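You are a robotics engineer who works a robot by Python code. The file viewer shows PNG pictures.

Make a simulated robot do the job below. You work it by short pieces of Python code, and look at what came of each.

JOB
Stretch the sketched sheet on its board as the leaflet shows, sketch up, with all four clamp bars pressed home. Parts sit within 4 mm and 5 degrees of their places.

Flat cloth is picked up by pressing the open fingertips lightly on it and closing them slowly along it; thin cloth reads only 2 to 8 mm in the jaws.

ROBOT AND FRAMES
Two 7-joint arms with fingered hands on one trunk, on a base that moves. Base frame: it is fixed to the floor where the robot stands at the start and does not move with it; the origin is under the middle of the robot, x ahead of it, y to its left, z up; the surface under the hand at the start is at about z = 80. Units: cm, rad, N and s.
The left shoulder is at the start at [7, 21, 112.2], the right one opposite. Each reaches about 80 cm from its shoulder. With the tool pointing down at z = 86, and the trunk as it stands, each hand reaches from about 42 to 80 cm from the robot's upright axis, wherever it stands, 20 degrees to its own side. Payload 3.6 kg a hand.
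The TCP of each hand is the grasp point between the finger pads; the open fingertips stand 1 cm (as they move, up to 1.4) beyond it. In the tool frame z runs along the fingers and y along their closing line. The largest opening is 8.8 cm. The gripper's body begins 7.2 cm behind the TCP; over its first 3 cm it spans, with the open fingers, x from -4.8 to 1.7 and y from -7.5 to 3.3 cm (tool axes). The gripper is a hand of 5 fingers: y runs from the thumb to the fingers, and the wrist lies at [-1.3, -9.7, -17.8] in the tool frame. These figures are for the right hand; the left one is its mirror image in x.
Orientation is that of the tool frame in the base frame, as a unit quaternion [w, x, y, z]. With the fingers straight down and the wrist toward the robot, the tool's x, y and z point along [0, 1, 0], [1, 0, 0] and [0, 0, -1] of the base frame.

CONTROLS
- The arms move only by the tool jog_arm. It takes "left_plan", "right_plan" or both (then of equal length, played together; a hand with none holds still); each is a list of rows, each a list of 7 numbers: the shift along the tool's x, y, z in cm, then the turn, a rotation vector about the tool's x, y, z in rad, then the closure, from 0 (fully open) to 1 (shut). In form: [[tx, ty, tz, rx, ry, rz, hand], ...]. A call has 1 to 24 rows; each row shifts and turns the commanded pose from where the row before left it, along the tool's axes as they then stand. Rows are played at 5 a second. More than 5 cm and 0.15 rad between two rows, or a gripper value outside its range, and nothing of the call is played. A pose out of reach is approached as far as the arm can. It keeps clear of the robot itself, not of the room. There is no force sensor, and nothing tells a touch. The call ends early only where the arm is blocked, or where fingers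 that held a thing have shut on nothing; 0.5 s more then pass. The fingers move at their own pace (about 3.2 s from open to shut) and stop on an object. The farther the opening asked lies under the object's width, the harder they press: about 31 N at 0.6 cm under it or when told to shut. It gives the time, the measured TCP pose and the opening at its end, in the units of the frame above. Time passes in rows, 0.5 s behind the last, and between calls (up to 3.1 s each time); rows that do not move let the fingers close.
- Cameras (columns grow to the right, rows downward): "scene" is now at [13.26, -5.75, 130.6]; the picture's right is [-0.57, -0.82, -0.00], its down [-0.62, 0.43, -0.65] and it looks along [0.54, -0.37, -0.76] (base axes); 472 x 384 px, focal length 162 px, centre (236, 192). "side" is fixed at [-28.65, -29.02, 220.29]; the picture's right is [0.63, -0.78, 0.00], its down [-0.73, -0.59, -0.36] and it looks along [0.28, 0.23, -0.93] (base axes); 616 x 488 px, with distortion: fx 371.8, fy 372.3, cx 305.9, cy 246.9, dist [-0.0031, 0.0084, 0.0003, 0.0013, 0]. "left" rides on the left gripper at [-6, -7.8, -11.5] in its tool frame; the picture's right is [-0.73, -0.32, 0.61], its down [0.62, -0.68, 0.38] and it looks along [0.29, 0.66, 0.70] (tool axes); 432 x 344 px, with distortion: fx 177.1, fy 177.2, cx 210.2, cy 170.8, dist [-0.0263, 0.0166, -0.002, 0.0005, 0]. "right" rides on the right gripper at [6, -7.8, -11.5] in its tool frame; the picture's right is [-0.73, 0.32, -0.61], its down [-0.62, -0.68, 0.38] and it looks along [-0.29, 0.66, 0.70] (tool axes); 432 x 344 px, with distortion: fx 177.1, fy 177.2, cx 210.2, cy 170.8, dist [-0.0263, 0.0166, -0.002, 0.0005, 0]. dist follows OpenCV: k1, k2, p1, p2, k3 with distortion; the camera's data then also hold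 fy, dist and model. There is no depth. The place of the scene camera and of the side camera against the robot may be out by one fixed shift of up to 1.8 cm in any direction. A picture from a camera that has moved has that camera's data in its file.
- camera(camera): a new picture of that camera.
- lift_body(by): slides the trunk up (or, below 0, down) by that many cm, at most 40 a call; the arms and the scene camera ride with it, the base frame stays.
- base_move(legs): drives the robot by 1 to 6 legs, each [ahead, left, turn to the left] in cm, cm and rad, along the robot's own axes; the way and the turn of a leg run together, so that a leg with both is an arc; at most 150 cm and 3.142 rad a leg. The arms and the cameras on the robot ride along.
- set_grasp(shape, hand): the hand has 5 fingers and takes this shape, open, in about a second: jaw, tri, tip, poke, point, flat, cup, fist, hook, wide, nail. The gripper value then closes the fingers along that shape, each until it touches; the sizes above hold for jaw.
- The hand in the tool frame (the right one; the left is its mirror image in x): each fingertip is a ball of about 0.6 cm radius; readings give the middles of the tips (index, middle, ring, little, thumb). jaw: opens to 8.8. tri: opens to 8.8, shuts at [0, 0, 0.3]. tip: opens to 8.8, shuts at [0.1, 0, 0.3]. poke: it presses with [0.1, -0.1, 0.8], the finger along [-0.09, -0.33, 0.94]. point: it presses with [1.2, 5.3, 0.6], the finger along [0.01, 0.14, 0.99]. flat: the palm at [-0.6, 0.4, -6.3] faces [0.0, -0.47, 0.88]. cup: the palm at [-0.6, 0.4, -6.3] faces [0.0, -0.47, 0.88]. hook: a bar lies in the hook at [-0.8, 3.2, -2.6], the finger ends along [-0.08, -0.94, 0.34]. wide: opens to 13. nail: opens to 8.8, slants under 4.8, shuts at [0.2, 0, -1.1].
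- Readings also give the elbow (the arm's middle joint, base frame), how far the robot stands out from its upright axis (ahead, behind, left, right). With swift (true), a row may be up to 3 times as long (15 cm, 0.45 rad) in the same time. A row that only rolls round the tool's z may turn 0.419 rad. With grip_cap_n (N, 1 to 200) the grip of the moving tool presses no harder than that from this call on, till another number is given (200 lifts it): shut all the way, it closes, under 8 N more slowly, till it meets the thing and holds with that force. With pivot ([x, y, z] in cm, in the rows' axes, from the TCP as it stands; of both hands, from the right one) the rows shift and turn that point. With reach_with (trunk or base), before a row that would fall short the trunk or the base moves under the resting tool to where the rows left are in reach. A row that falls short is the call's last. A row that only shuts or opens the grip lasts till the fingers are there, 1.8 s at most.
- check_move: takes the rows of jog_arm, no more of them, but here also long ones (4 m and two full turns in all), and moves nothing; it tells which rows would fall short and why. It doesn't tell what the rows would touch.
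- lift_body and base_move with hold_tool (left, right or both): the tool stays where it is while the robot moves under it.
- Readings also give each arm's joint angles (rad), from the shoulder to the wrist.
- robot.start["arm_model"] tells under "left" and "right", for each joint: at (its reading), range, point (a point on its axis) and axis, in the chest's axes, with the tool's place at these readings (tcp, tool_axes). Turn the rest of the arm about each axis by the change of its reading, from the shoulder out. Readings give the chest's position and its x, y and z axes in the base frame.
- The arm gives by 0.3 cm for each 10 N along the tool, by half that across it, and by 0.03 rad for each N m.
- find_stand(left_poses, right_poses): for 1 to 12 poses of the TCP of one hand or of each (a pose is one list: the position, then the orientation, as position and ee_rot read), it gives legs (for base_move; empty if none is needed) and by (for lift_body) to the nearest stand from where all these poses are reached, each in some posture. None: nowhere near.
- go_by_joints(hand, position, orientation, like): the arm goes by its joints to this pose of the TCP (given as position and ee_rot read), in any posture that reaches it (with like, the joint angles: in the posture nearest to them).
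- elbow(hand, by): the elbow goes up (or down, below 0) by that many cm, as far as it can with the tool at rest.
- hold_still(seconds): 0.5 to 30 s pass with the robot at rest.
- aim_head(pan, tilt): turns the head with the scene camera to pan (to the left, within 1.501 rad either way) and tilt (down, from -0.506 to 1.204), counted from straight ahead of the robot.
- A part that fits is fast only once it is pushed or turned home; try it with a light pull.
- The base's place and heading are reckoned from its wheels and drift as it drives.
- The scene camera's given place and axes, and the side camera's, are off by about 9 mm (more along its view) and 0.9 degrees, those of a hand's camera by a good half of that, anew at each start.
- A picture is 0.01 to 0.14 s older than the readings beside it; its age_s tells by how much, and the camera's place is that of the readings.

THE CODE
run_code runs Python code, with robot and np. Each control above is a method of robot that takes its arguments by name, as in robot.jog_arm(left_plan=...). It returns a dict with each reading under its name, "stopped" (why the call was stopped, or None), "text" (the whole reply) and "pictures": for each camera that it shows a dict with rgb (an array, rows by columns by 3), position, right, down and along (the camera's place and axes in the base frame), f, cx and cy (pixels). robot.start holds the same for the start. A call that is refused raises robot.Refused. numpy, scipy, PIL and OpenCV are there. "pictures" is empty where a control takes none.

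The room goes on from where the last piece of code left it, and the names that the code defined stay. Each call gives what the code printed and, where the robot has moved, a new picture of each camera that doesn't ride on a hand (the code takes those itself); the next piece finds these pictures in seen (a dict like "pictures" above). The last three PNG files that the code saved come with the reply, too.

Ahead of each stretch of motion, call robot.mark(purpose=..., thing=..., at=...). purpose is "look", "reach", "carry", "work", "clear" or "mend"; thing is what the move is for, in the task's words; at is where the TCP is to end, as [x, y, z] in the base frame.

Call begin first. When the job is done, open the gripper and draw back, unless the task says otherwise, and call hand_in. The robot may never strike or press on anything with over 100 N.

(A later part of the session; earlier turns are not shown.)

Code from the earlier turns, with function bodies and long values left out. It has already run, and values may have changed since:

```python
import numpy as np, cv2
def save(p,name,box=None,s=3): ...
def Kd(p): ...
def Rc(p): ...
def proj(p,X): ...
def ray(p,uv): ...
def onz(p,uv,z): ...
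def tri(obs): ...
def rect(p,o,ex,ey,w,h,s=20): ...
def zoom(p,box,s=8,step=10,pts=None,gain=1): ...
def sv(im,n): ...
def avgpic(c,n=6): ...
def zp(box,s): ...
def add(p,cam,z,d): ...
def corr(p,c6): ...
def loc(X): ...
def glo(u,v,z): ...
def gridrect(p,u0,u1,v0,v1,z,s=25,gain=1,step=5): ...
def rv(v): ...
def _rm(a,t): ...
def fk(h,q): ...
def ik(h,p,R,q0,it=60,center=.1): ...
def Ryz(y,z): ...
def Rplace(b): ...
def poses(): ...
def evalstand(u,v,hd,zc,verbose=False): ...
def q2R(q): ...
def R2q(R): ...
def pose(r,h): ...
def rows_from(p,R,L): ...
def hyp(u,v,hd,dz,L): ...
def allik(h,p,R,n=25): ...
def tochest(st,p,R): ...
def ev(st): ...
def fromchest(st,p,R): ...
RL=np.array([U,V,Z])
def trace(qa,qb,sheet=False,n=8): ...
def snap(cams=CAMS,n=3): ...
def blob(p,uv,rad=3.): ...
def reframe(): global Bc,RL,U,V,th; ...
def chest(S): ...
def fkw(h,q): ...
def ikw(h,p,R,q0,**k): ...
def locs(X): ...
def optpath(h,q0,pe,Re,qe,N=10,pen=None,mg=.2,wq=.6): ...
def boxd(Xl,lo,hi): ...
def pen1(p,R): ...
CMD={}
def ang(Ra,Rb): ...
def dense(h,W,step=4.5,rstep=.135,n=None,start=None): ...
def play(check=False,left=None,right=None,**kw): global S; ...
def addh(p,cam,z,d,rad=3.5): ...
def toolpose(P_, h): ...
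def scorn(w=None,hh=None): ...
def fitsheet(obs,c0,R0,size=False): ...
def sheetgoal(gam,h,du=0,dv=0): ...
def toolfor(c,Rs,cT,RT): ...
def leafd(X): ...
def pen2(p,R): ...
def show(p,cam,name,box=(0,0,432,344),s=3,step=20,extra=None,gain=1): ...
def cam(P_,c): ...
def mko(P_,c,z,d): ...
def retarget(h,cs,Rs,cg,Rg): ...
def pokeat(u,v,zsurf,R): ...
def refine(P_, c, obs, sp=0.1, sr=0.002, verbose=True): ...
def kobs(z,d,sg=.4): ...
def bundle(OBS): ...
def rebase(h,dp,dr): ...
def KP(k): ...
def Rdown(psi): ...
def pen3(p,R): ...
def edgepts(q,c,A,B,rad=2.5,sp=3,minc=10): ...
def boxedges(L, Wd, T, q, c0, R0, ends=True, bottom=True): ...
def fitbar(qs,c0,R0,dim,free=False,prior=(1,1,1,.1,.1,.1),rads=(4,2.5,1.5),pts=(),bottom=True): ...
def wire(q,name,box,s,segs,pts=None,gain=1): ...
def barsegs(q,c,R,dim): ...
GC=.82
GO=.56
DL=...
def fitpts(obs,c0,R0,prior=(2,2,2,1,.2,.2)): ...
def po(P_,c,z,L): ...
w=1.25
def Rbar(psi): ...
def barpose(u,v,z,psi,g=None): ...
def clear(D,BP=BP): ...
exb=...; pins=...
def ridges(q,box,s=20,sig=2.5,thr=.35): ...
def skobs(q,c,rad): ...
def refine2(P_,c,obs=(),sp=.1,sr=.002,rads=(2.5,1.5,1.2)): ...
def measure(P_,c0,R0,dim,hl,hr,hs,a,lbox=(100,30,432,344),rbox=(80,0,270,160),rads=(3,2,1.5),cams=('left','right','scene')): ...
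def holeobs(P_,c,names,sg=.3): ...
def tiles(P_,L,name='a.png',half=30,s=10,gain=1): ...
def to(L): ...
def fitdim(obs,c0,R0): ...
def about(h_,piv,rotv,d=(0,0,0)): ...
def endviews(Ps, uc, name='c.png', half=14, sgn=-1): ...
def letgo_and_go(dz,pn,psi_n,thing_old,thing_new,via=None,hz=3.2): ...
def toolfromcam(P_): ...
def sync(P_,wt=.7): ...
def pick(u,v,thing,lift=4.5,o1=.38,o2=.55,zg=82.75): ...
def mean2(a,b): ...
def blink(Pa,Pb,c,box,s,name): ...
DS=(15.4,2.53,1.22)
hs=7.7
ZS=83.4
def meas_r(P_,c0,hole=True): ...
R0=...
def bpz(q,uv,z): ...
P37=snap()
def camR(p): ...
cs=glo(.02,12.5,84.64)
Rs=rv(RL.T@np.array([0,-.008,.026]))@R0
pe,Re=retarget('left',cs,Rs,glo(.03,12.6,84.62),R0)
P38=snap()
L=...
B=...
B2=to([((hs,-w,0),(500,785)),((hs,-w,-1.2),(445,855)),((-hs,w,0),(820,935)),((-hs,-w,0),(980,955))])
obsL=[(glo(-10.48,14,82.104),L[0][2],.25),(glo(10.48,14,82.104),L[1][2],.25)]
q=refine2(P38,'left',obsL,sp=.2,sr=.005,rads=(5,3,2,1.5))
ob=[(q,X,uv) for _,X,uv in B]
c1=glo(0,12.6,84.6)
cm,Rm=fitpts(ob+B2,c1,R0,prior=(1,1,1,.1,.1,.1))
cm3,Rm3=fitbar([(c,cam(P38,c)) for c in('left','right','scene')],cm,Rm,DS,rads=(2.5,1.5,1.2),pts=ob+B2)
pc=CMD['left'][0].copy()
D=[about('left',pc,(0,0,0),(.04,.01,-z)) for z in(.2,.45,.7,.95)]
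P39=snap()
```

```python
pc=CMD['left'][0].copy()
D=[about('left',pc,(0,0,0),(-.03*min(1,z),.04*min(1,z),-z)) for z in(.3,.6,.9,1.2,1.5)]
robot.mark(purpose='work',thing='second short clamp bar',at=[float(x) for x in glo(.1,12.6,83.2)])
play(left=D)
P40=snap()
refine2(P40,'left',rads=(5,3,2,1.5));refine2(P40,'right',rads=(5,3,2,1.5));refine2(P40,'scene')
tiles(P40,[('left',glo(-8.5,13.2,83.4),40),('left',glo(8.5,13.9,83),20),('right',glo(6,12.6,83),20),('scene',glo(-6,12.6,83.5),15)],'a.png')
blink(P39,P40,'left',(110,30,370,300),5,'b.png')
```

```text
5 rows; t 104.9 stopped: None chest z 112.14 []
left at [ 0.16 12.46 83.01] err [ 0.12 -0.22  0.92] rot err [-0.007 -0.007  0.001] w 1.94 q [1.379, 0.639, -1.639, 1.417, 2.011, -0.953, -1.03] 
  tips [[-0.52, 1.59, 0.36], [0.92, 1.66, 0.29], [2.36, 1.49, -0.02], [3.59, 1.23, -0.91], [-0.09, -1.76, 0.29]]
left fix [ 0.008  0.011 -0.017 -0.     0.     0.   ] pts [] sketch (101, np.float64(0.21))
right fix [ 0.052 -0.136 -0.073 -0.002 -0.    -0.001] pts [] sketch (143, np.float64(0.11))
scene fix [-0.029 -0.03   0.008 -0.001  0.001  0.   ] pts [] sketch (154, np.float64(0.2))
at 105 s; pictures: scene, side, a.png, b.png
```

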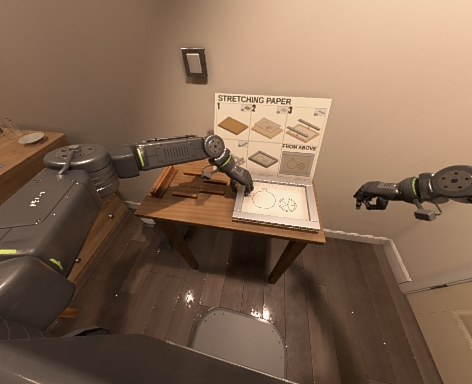

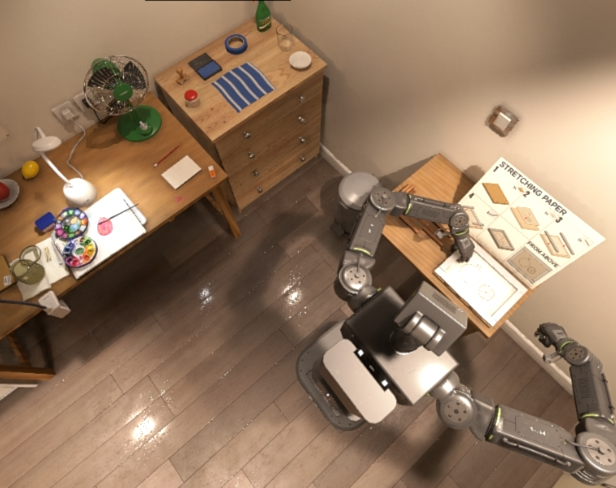

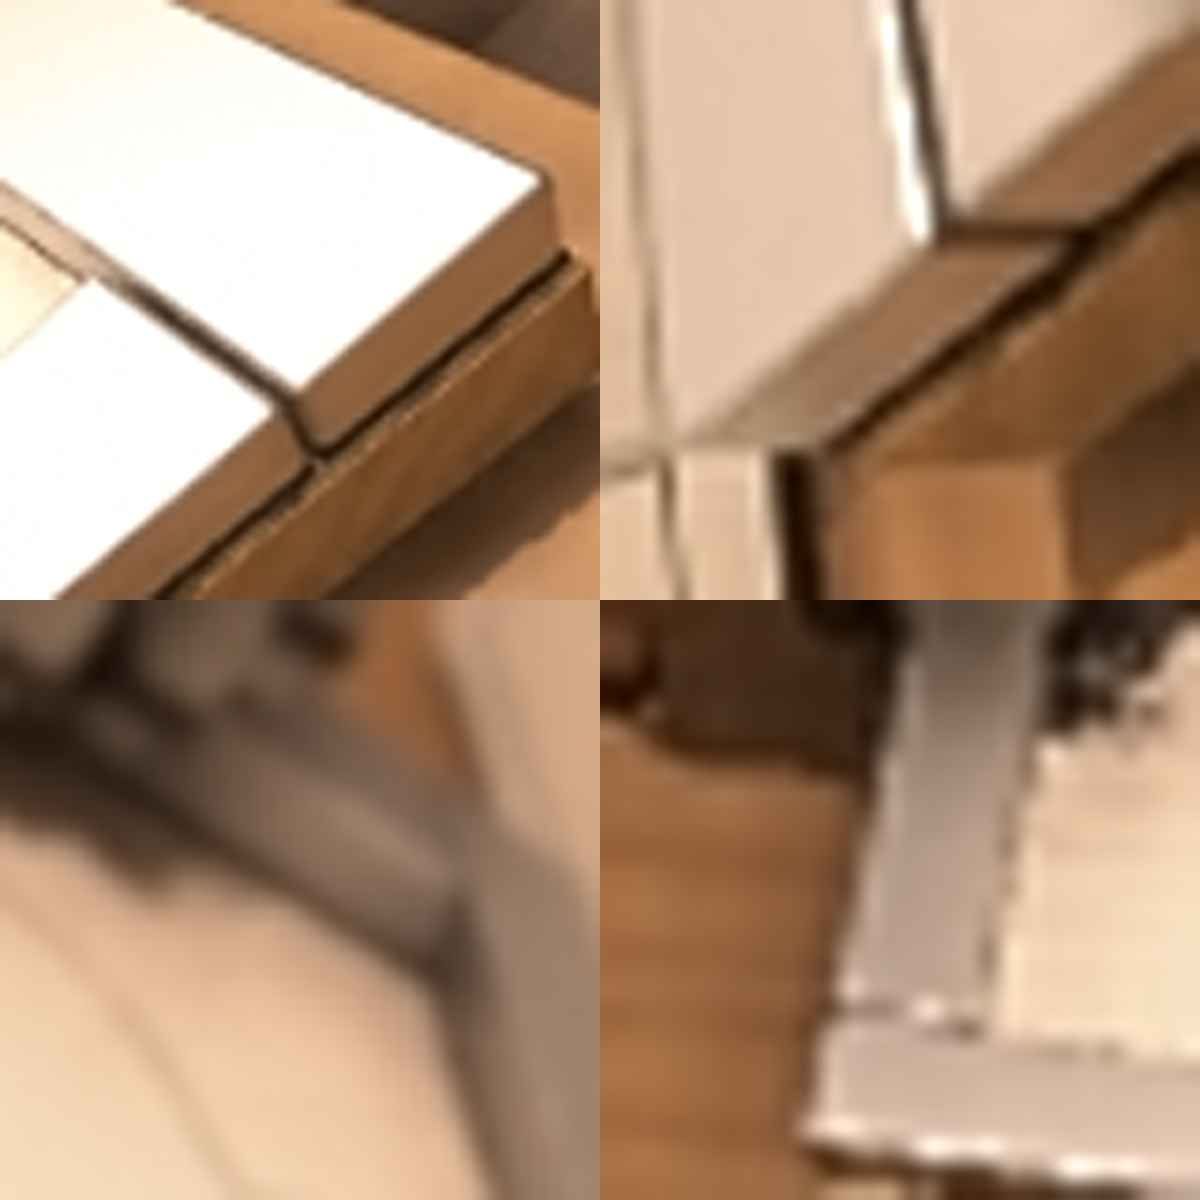

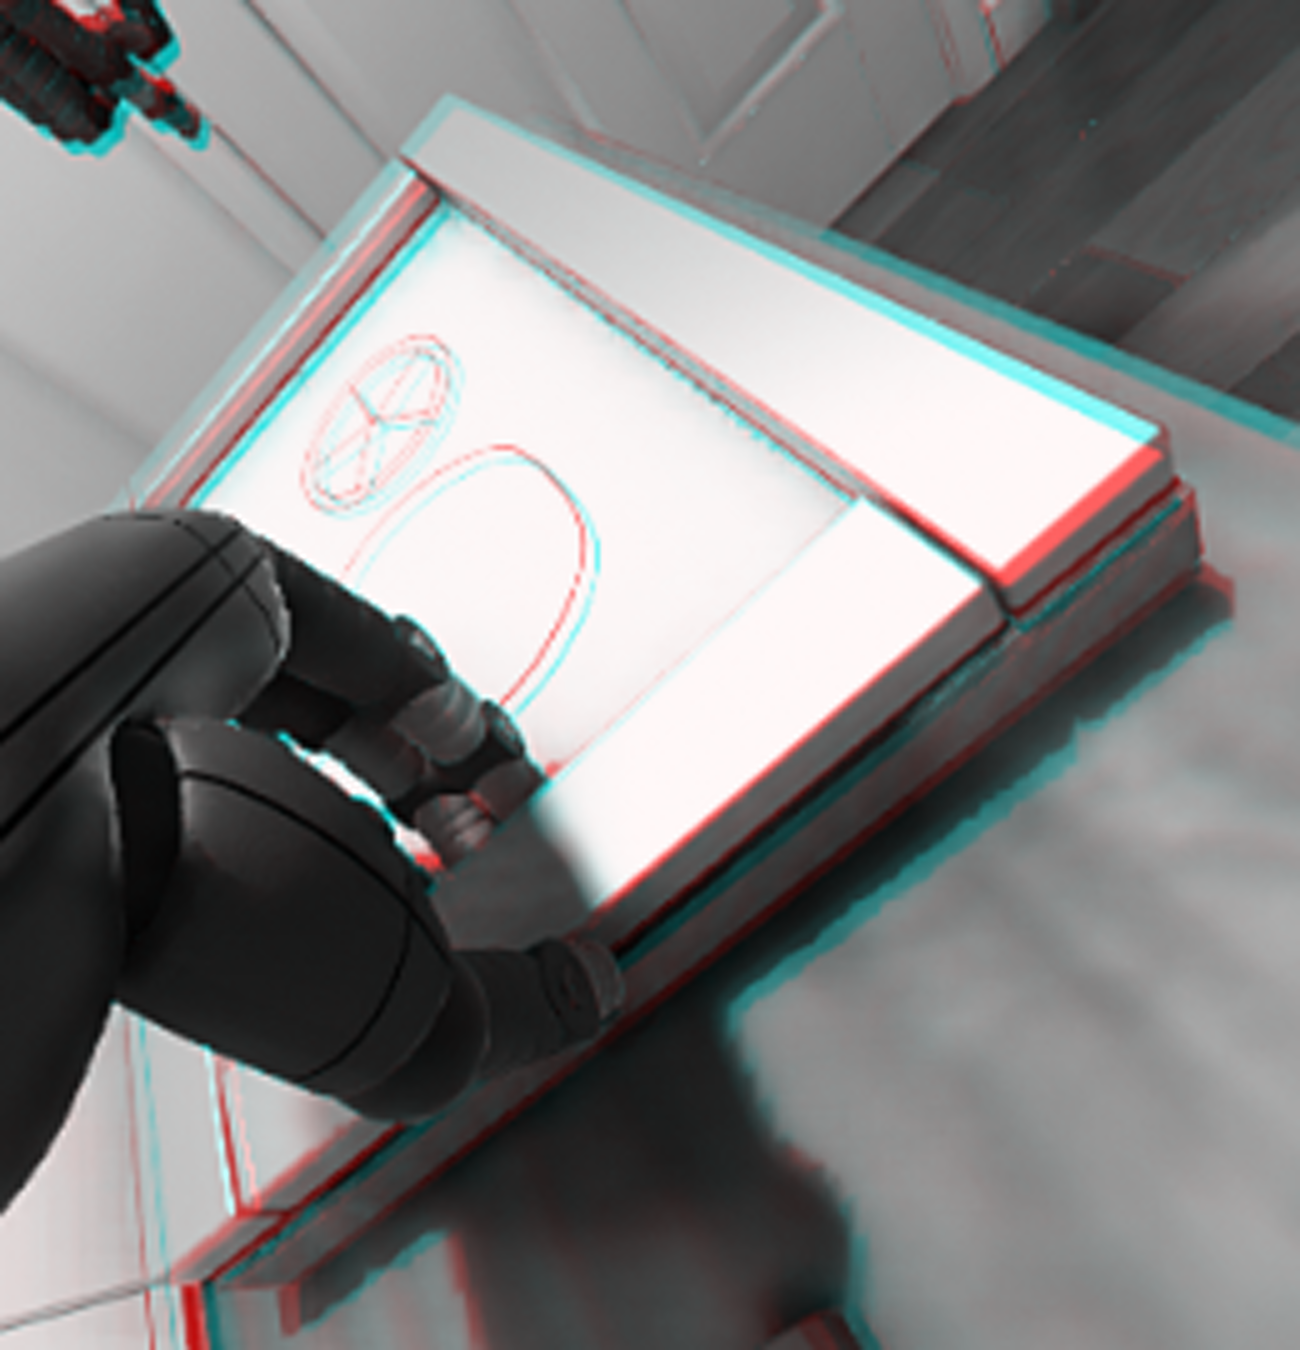

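```python
pc=CMD['left'][0].copy()
D=[about('left',pc,(0,0,0),(.04*min(1,z),-.05*min(1,z),z)) for z in(.5,1,1.3,1.5)]
robot.mark(purpose='work',thing='second short clamp bar',at=[float(x) for x in D[-1][0]])
play(left=D)
P41=snap()
tiles(P41,[('left',glo(-8.5,13.2,83.4),45),('left',glo(8.5,13.9,83),25),('right',glo(6,12.6,83),20),('scene',glo(-6,12.6,83.5),15)],'a.png')
blink(P40,P41,'left',(110,30,370,300),5,'b.png')
blink(P40,P41,'right',(60,0,280,160),5,'c.png')
```

```text
4 rows; t 106.4 stopped: None chest z 112.07 []
left at [ 0.27 12.44 83.42] err [ 0.19 -0.19 -0.17] rot err [-0.003 -0.001 -0.005] w 1.9 q [1.389, 0.646, -1.635, 1.435, 2.007, -0.965, -1.012] 
  tips [[-0.52, 1.59, 0.36], [0.92, 1.66, 0.29], [2.31, 1.46, 0.07], [3.59, 1.23, -0.91], [-0.09, -1.76, 0.29]]
at 106 s; pictures: scene, side, a.png, b.png, c.png
```

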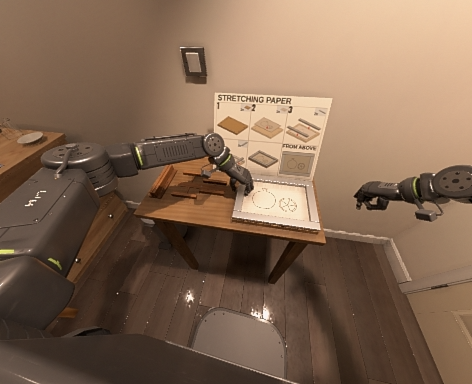

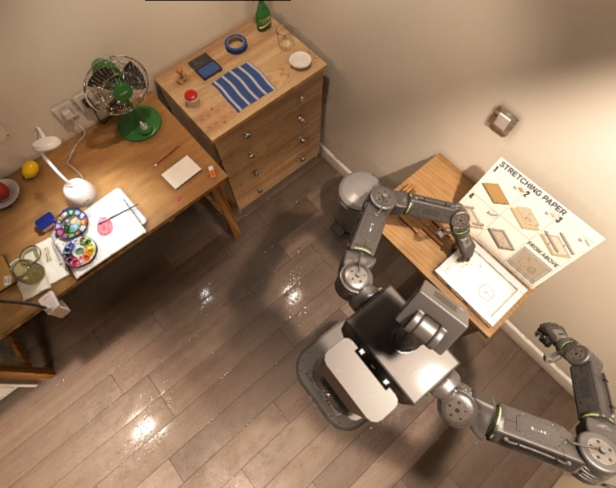

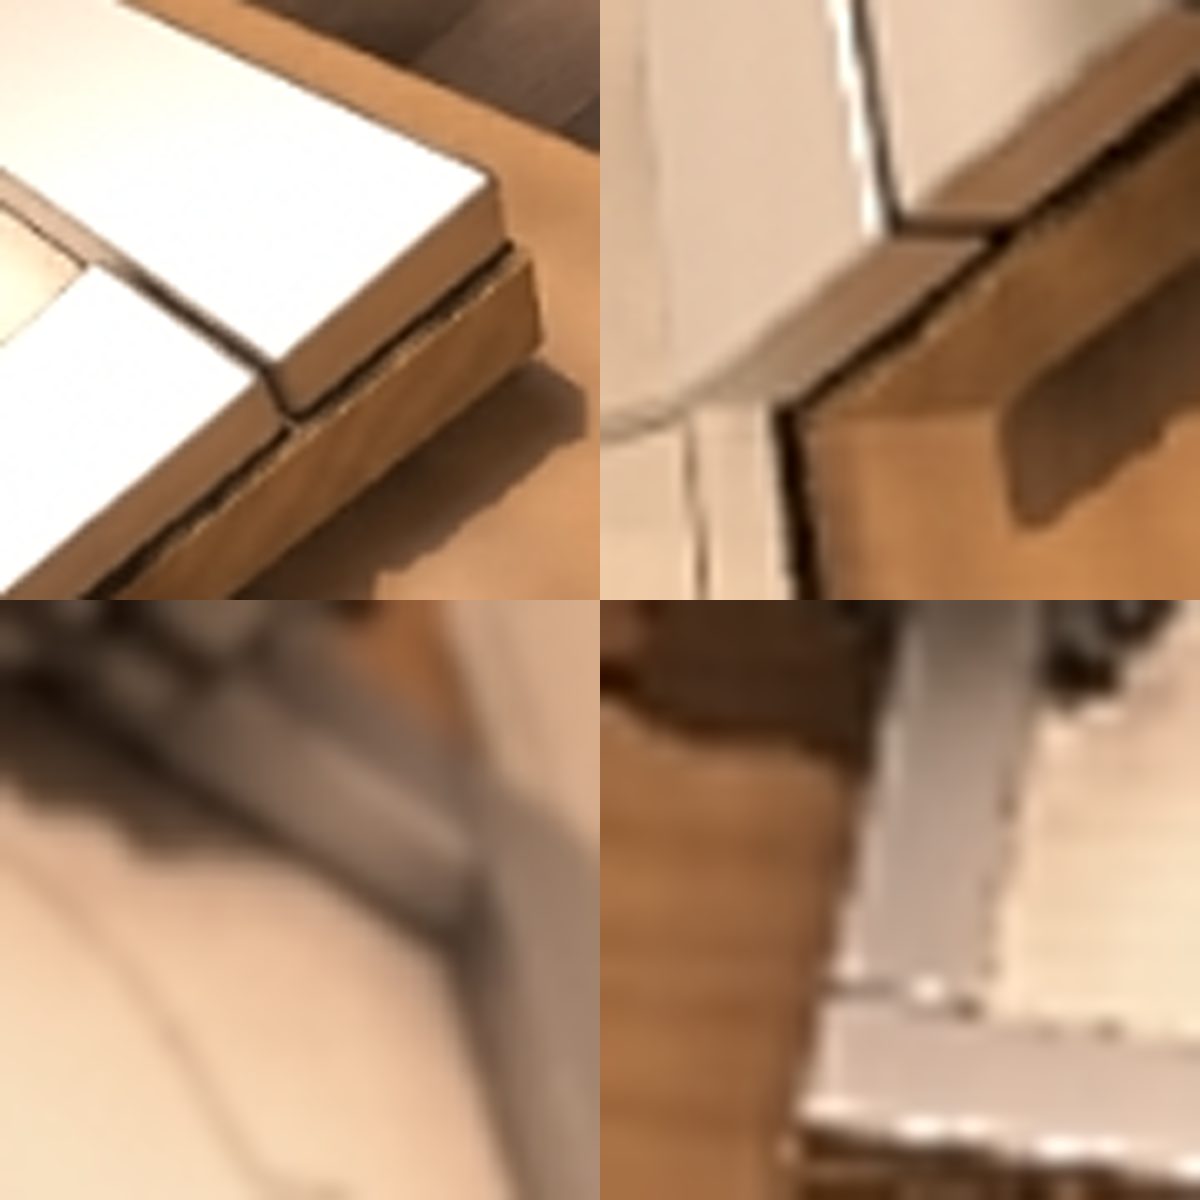

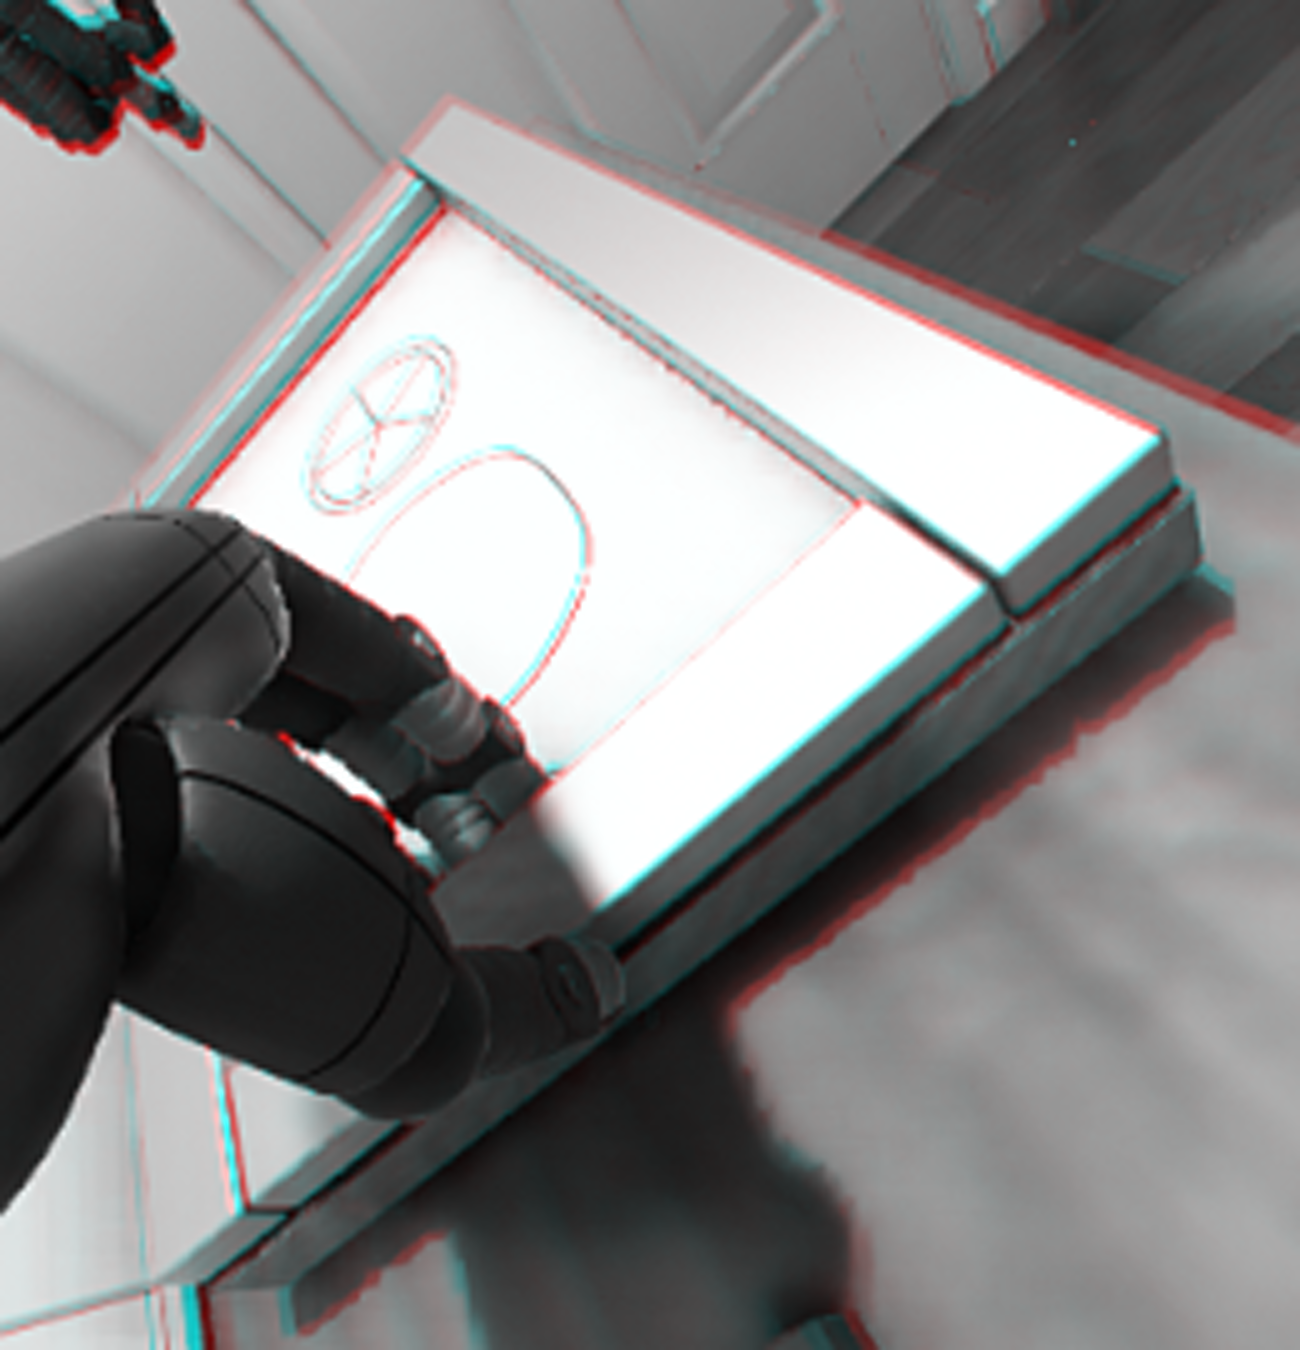

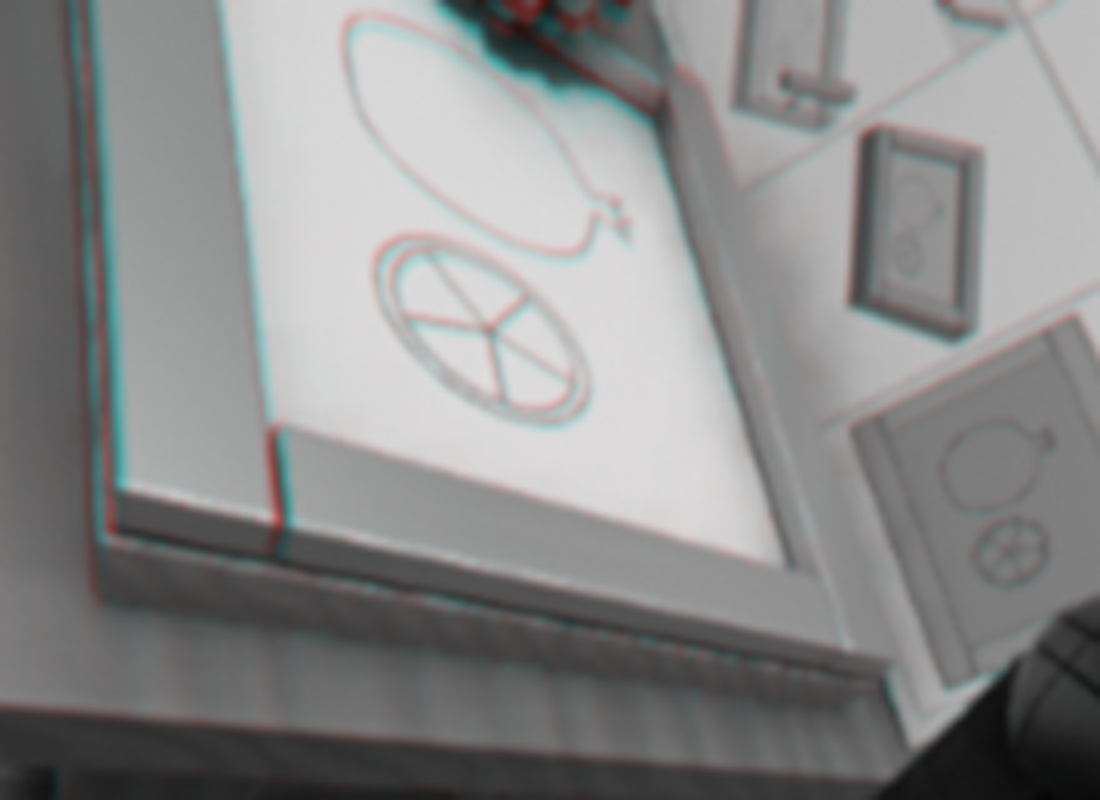

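```python
print(loc(CMD['right'][0]),CMD['right'][2])
pc=CMD['left'][0].copy()
D=[about('left',pc,(0,0,0),(0,0,-z)) for z in(.22,.42)]
D.append((D[-1][0],D[-1][1],GO))
p0,Rl,_=D[-1]
pend=glo(-7,19,96)
U_=dense('left',[(p0+np.array([0,0,1.5]),Rl,GO),(p0+np.array([0,0,4.5]),Rl,.42),(pend,Rl,0.)],step=2.2,start=D[-1])
Rr_=dense('right',[(glo(-7,-26,94),CMD['right'][1],0.)],n=len(U_))
if play(True,left=D+U_,right=[CMD['right']]*len(D)+Rr_):
    robot.mark(purpose='clear',thing='second short clamp bar',at=[float(x) for x in pend])
    play(left=D+U_,right=[CMD['right']]*len(D)+Rr_)
    P42=snap()
    save(P42['scene']['rgb'],'a.png',(200,85,345,250),8)
    save(P42['left']['rgb'],'b.png',(0,0,432,344),3)
    save(P42['right']['rgb'],'c.png',(0,0,432,344),3)
```

```text
[ -3.  -25.   87.5] 0.0
11 rows: every row is in reach
11 rows; t 110.4 stopped: None chest z 112.22 []
left at [-6.85 18.96 96.07] err [ 0.15 -0.04  0.07] rot err [-0.003 -0.003 -0.003] w 8.07 q [1.604, 0.99, -1.56, 1.855, 2.066, -1.127, -0.824] 
  tips [[-0.46, 4.88, 0.26], [0.94, 5.05, 0.32], [2.24, 4.88, 0.02], [3.59, 4.63, -1.49], [0.1, -4.98, 0.06]]
right at [ -6.99 -26.01  93.73] err [ 0.01 -0.01 -0.27] rot err [0.002 0.001 0.   ] w 0.0 q [-0.726, 1.915, 0.538, 1.892, 2.108, -0.71, -0.59] 
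  tips [[0.16, 0.05, 0.3], [-0.81, -0.33, -3.93], [-2.09, -0.58, -4.57], [-3.11, -0.73, -5.15], [0.51, -0.3, -3.36]]
at 111 s; pictures: scene, side, a.png, b.png, c.png
```

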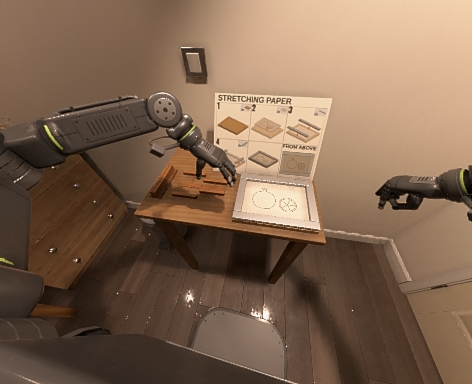

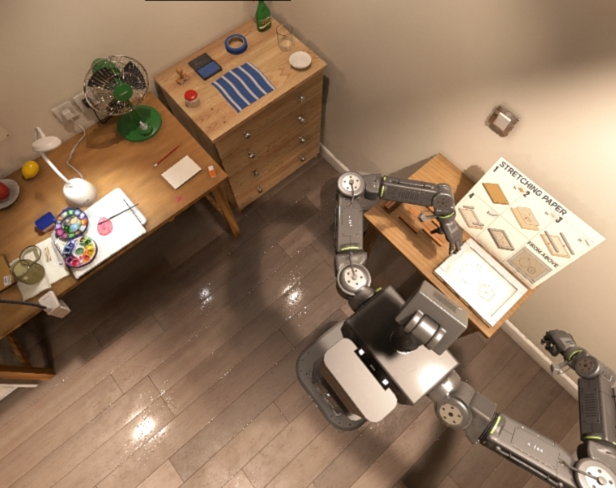

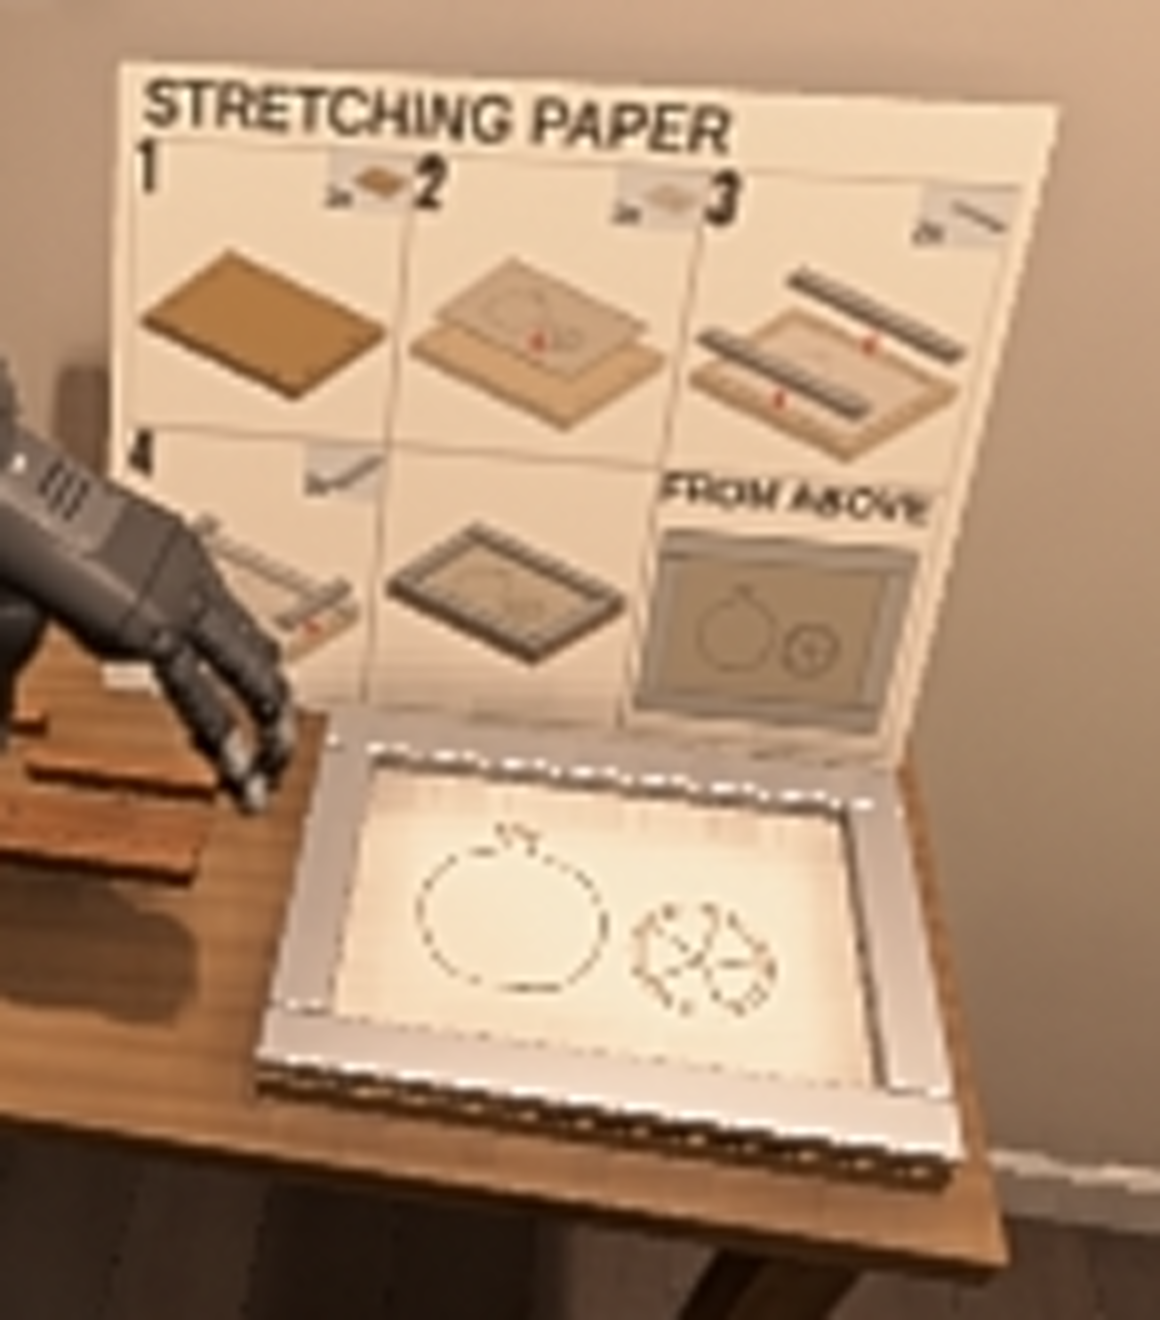

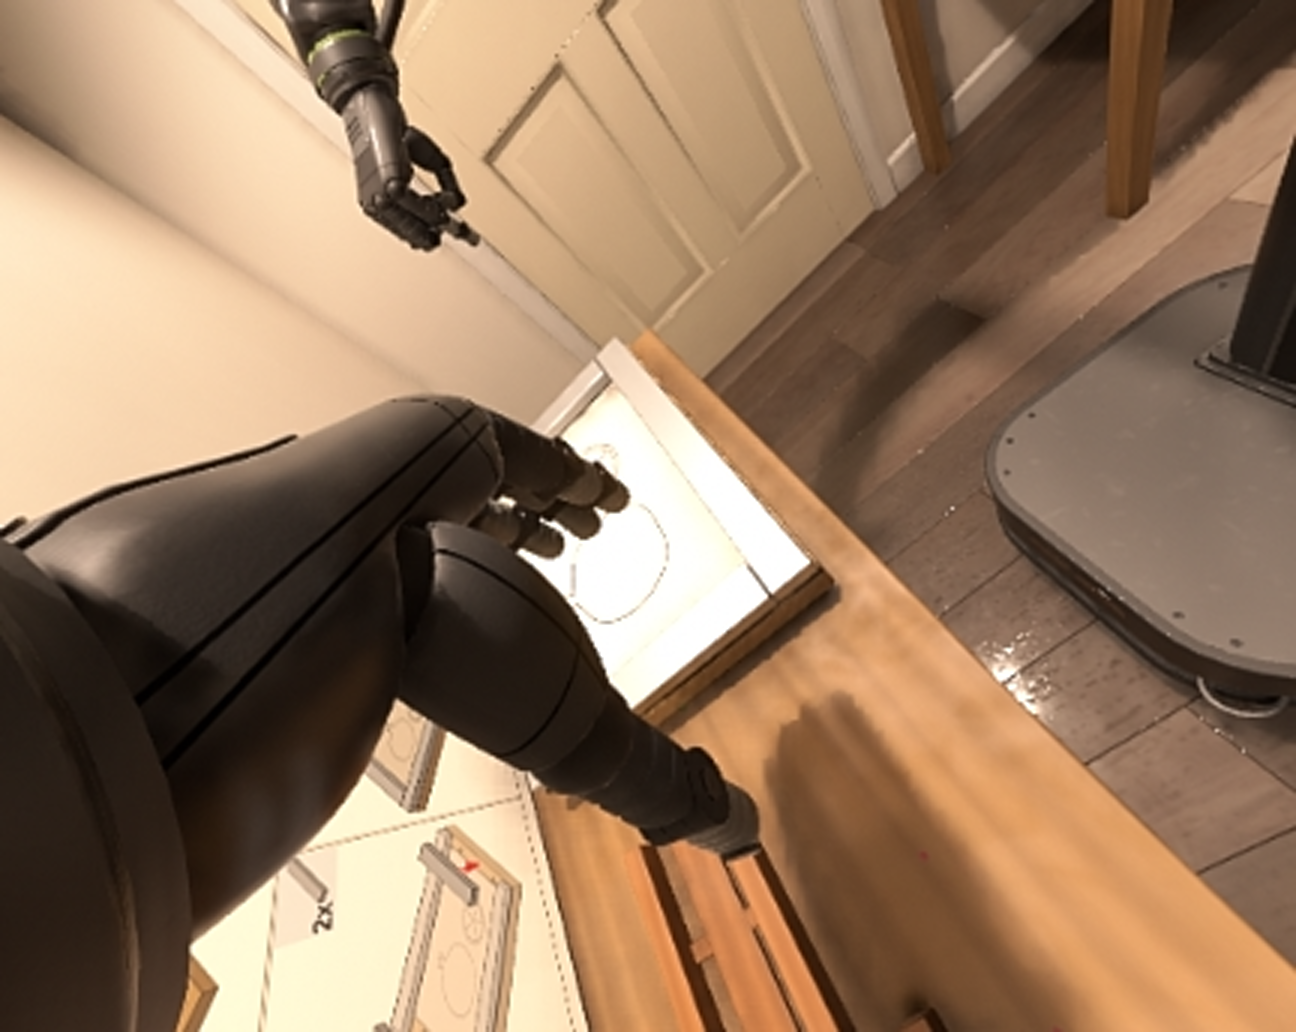

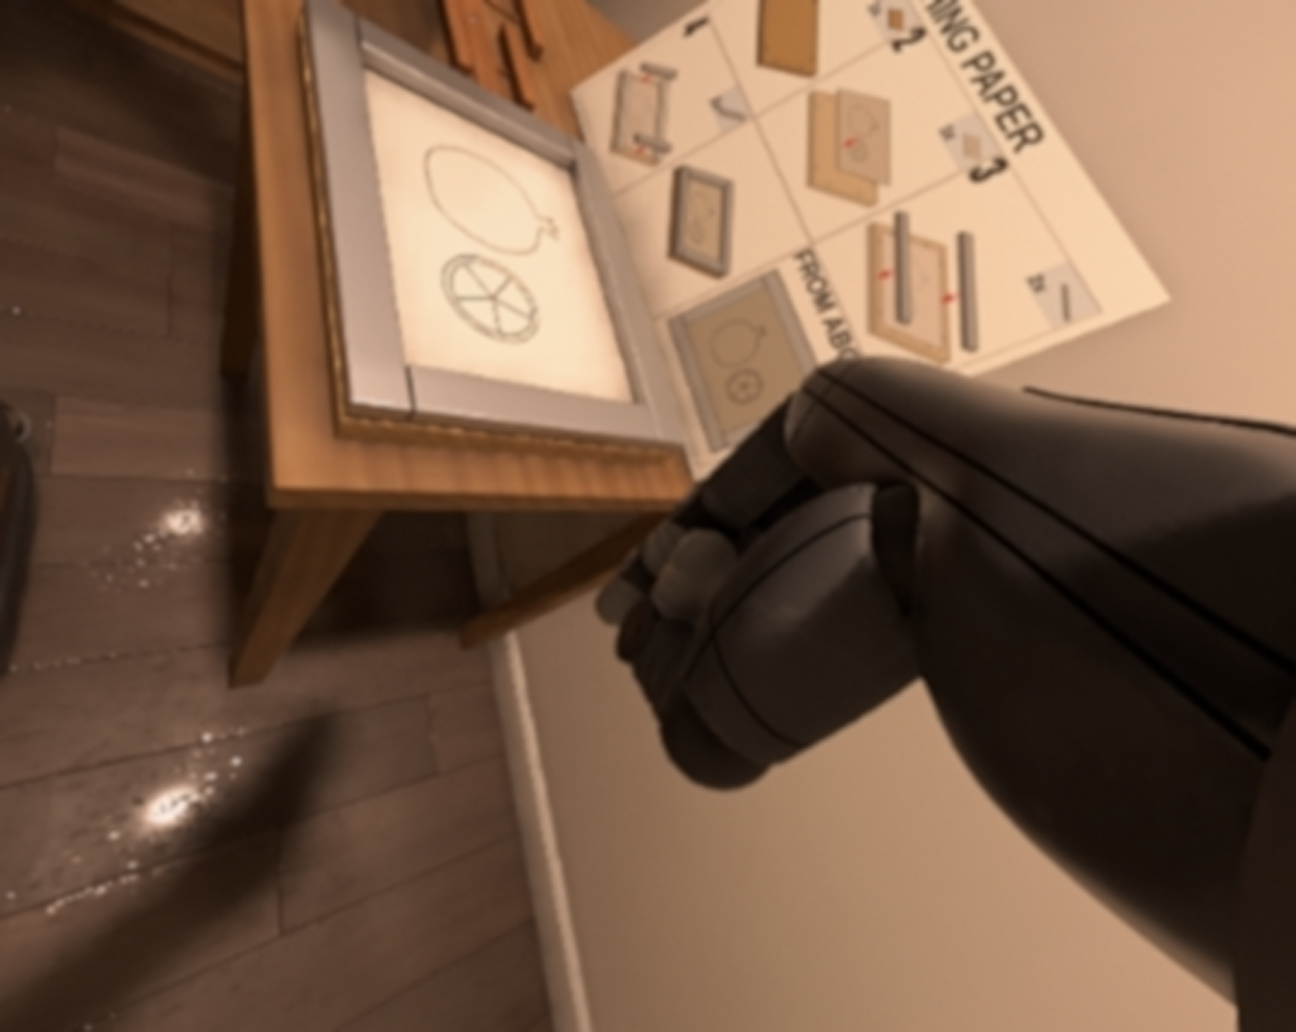

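```python
for c in('left','right'): refine2(P42,c,rads=(5,3,2,1.5))
refine2(P42,'scene')
qs=[(c,cam(P42,c)) for c in('left','right','scene')]
R90=rv(np.array([0,0,np.pi/2]))@R0
bars={'far long':(glo(9.08,0,ZS),R90,DL),'near long':(glo(-9.08,0,ZS),R90,DL),'right short':(glo(0,-12.6,ZS),R0,DS),'left short':(glo(0,12.6,ZS),R0,DS)}
segs=[];q=cam(P42,'right')
for n,(c_,R_,d_) in bars.items():
    print(n);fitbar(qs,c_,R_,d_,rads=(2,1.5,1.2));segs+=barsegs(q,c_,R_,d_)
wire(q,'a.png',(85,0,245,165),8,segs,pts=exb)
```

```text
left fix [ 0.041 -0.037 -0.003 -0.001 -0.001 -0.   ] pts [] sketch (7, np.float64(0.32))
right fix [ 0.136 -0.077  0.007 -0.001 -0.002 -0.001] pts [] sketch (138, np.float64(0.26))
scene fix [-0.024 -0.034  0.005 -0.001  0.001  0.   ] pts [] sketch (162, np.float64(0.18))
far long
edges [('r', 0, 4, -0.47), ('r', 1, 3, -0.09), ('r', 2, 26, 0.03), ('r', 3, 2, -0.12), ('r', 4, 28, 0.1), ('s', 0, 16, -0.21), ('s', 1, 3, 0.03), ('s', 2, 18, -0.15), ('s', 3, 3, 0.07), ('s', 4, 19, -0.14)]
top centre [ 8.901 -0.01  83.469] axis [-0.004  1.     0.005] up [-0.094 -0.005  0.996] dim [27.8   2.53  1.22] sd [0.078 0.054 0.073 0.005 0.022 0.005]
near long
edges [('l', 0, 28, 0.49), ('l', 1, 3, -0.27), ('l', 2, 32, 0.31), ('l', 3, 2, -0.51), ('r', 0, 35, 0.16), ('r', 1, 4, 0.25), ('r', 2, 37, -0.37), ('r', 4, 40, -0.02), ('s', 0, 28, 0.22), ('s', 1, 3, -0.0), ('s', 2, 28, -0.04), ('s', 3, 3, 0.15), ('s', 4, 17, -0.72)]
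top centre [-9.171 -0.017 83.63 ] axis [-0.007  1.     0.013] up [-0.296 -0.014  0.955] dim [27.8   2.53  1.22] sd [0.014 0.034 0.037 0.004 0.01  0.001]
right short
edges [('l', 0, 7, -0.57), ('l', 1, 3, 0.29), ('l', 2, 7, 0.3), ('l', 4, 7, 0.41), ('r', 0, 26, -0.06), ('r', 1, 4, -0.18), ('r', 2, 15, -0.51), ('r', 3, 25, 0.26), ('s', 0, 11, -0.3), ('s', 1, 3, 0.24), ('s', 2, 7, 0.1), ('s', 3, 3, -0.18), ('s', 4, 10, 0.16)]
top centre [  0.173 -12.626  83.406] axis [ 1.    -0.007  0.015] up [-0.016 -0.044  0.999] dim [15.4   2.53  1.22] sd [0.031 0.017 0.025 0.014 0.005 0.004]
left short
edges [('l', 0, 1, -0.11), ('l', 1, 3, 0.02), ('l', 2, 5, 1.01), ('l', 4, 6, -0.1), ('r', 0, 20, -0.2), ('r', 1, 2, 0.85), ('r', 2, 25, 0.07), ('r', 3, 26, 0.03), ('s', 0, 10, -0.2), ('s', 1, 3, -0.24), ('s', 2, 10, -0.3), ('s', 3, 10, 0.48), ('s', 4, 2, -0.3)]
top centre [-0.124 12.443 83.472] axis [ 1.    -0.013  0.004] up [-0.006 -0.128  0.992] dim [15.4   2.53  1.22] sd [0.041 0.034 0.021 0.011 0.004 0.006]
at 111 s; pictures: a.png
```

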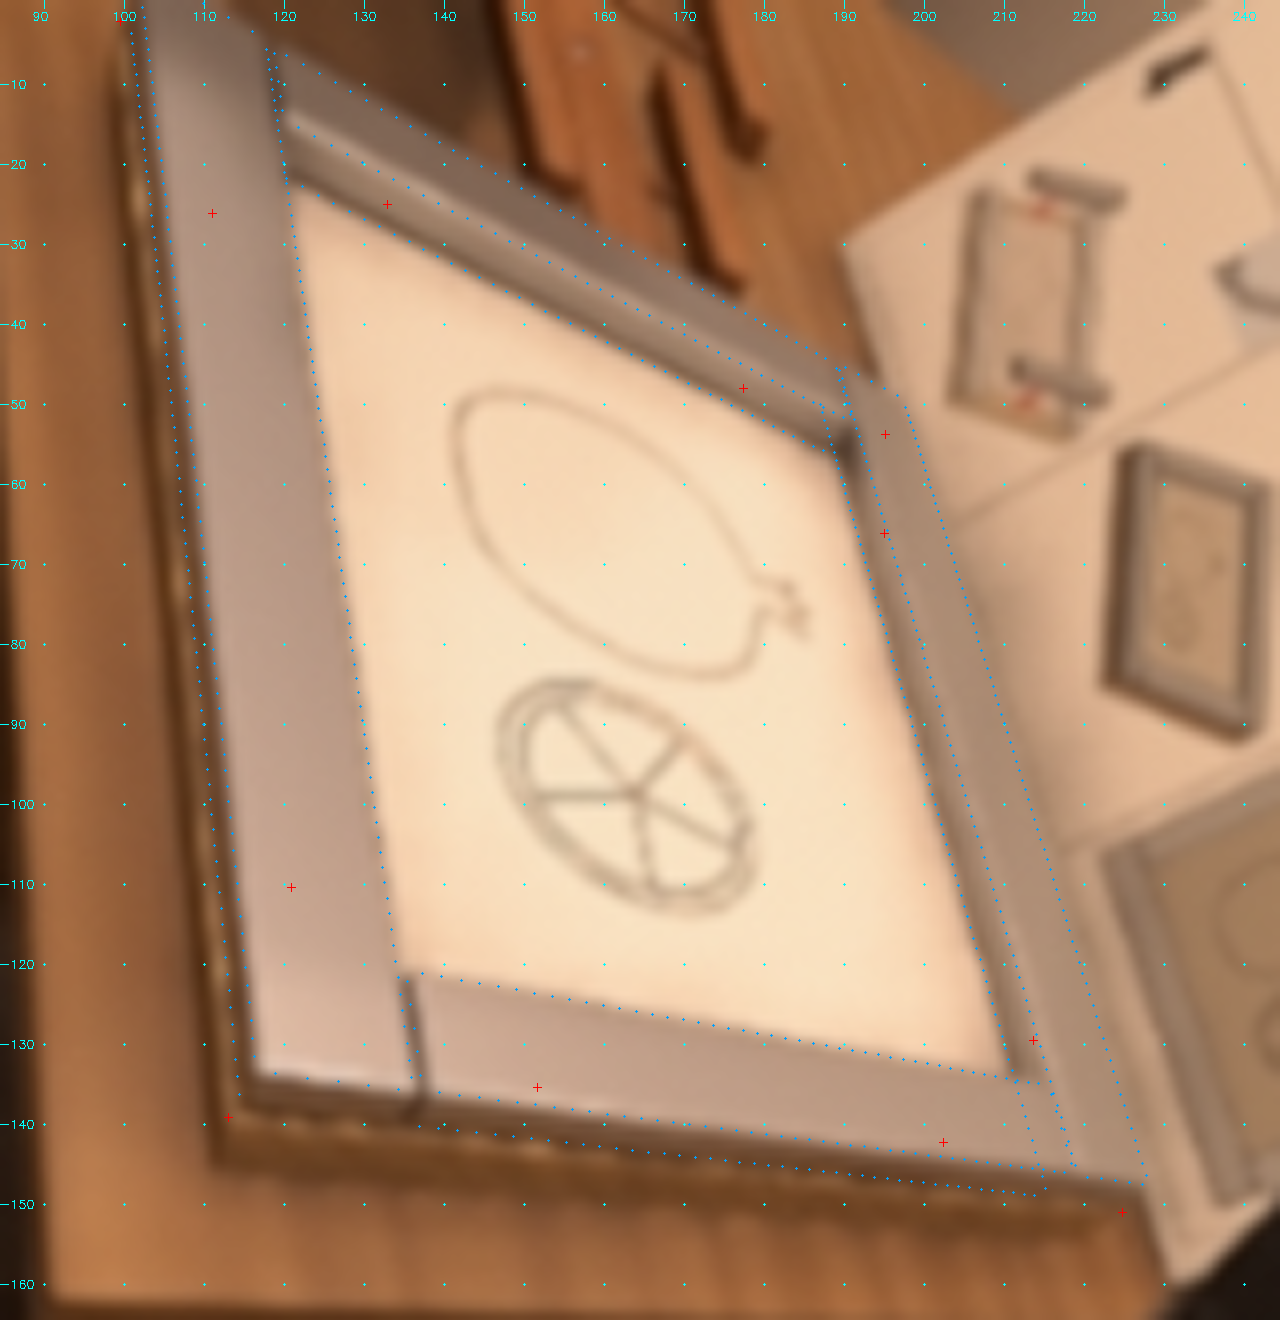

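Request:
hand_in()

```text
Handed in.
```

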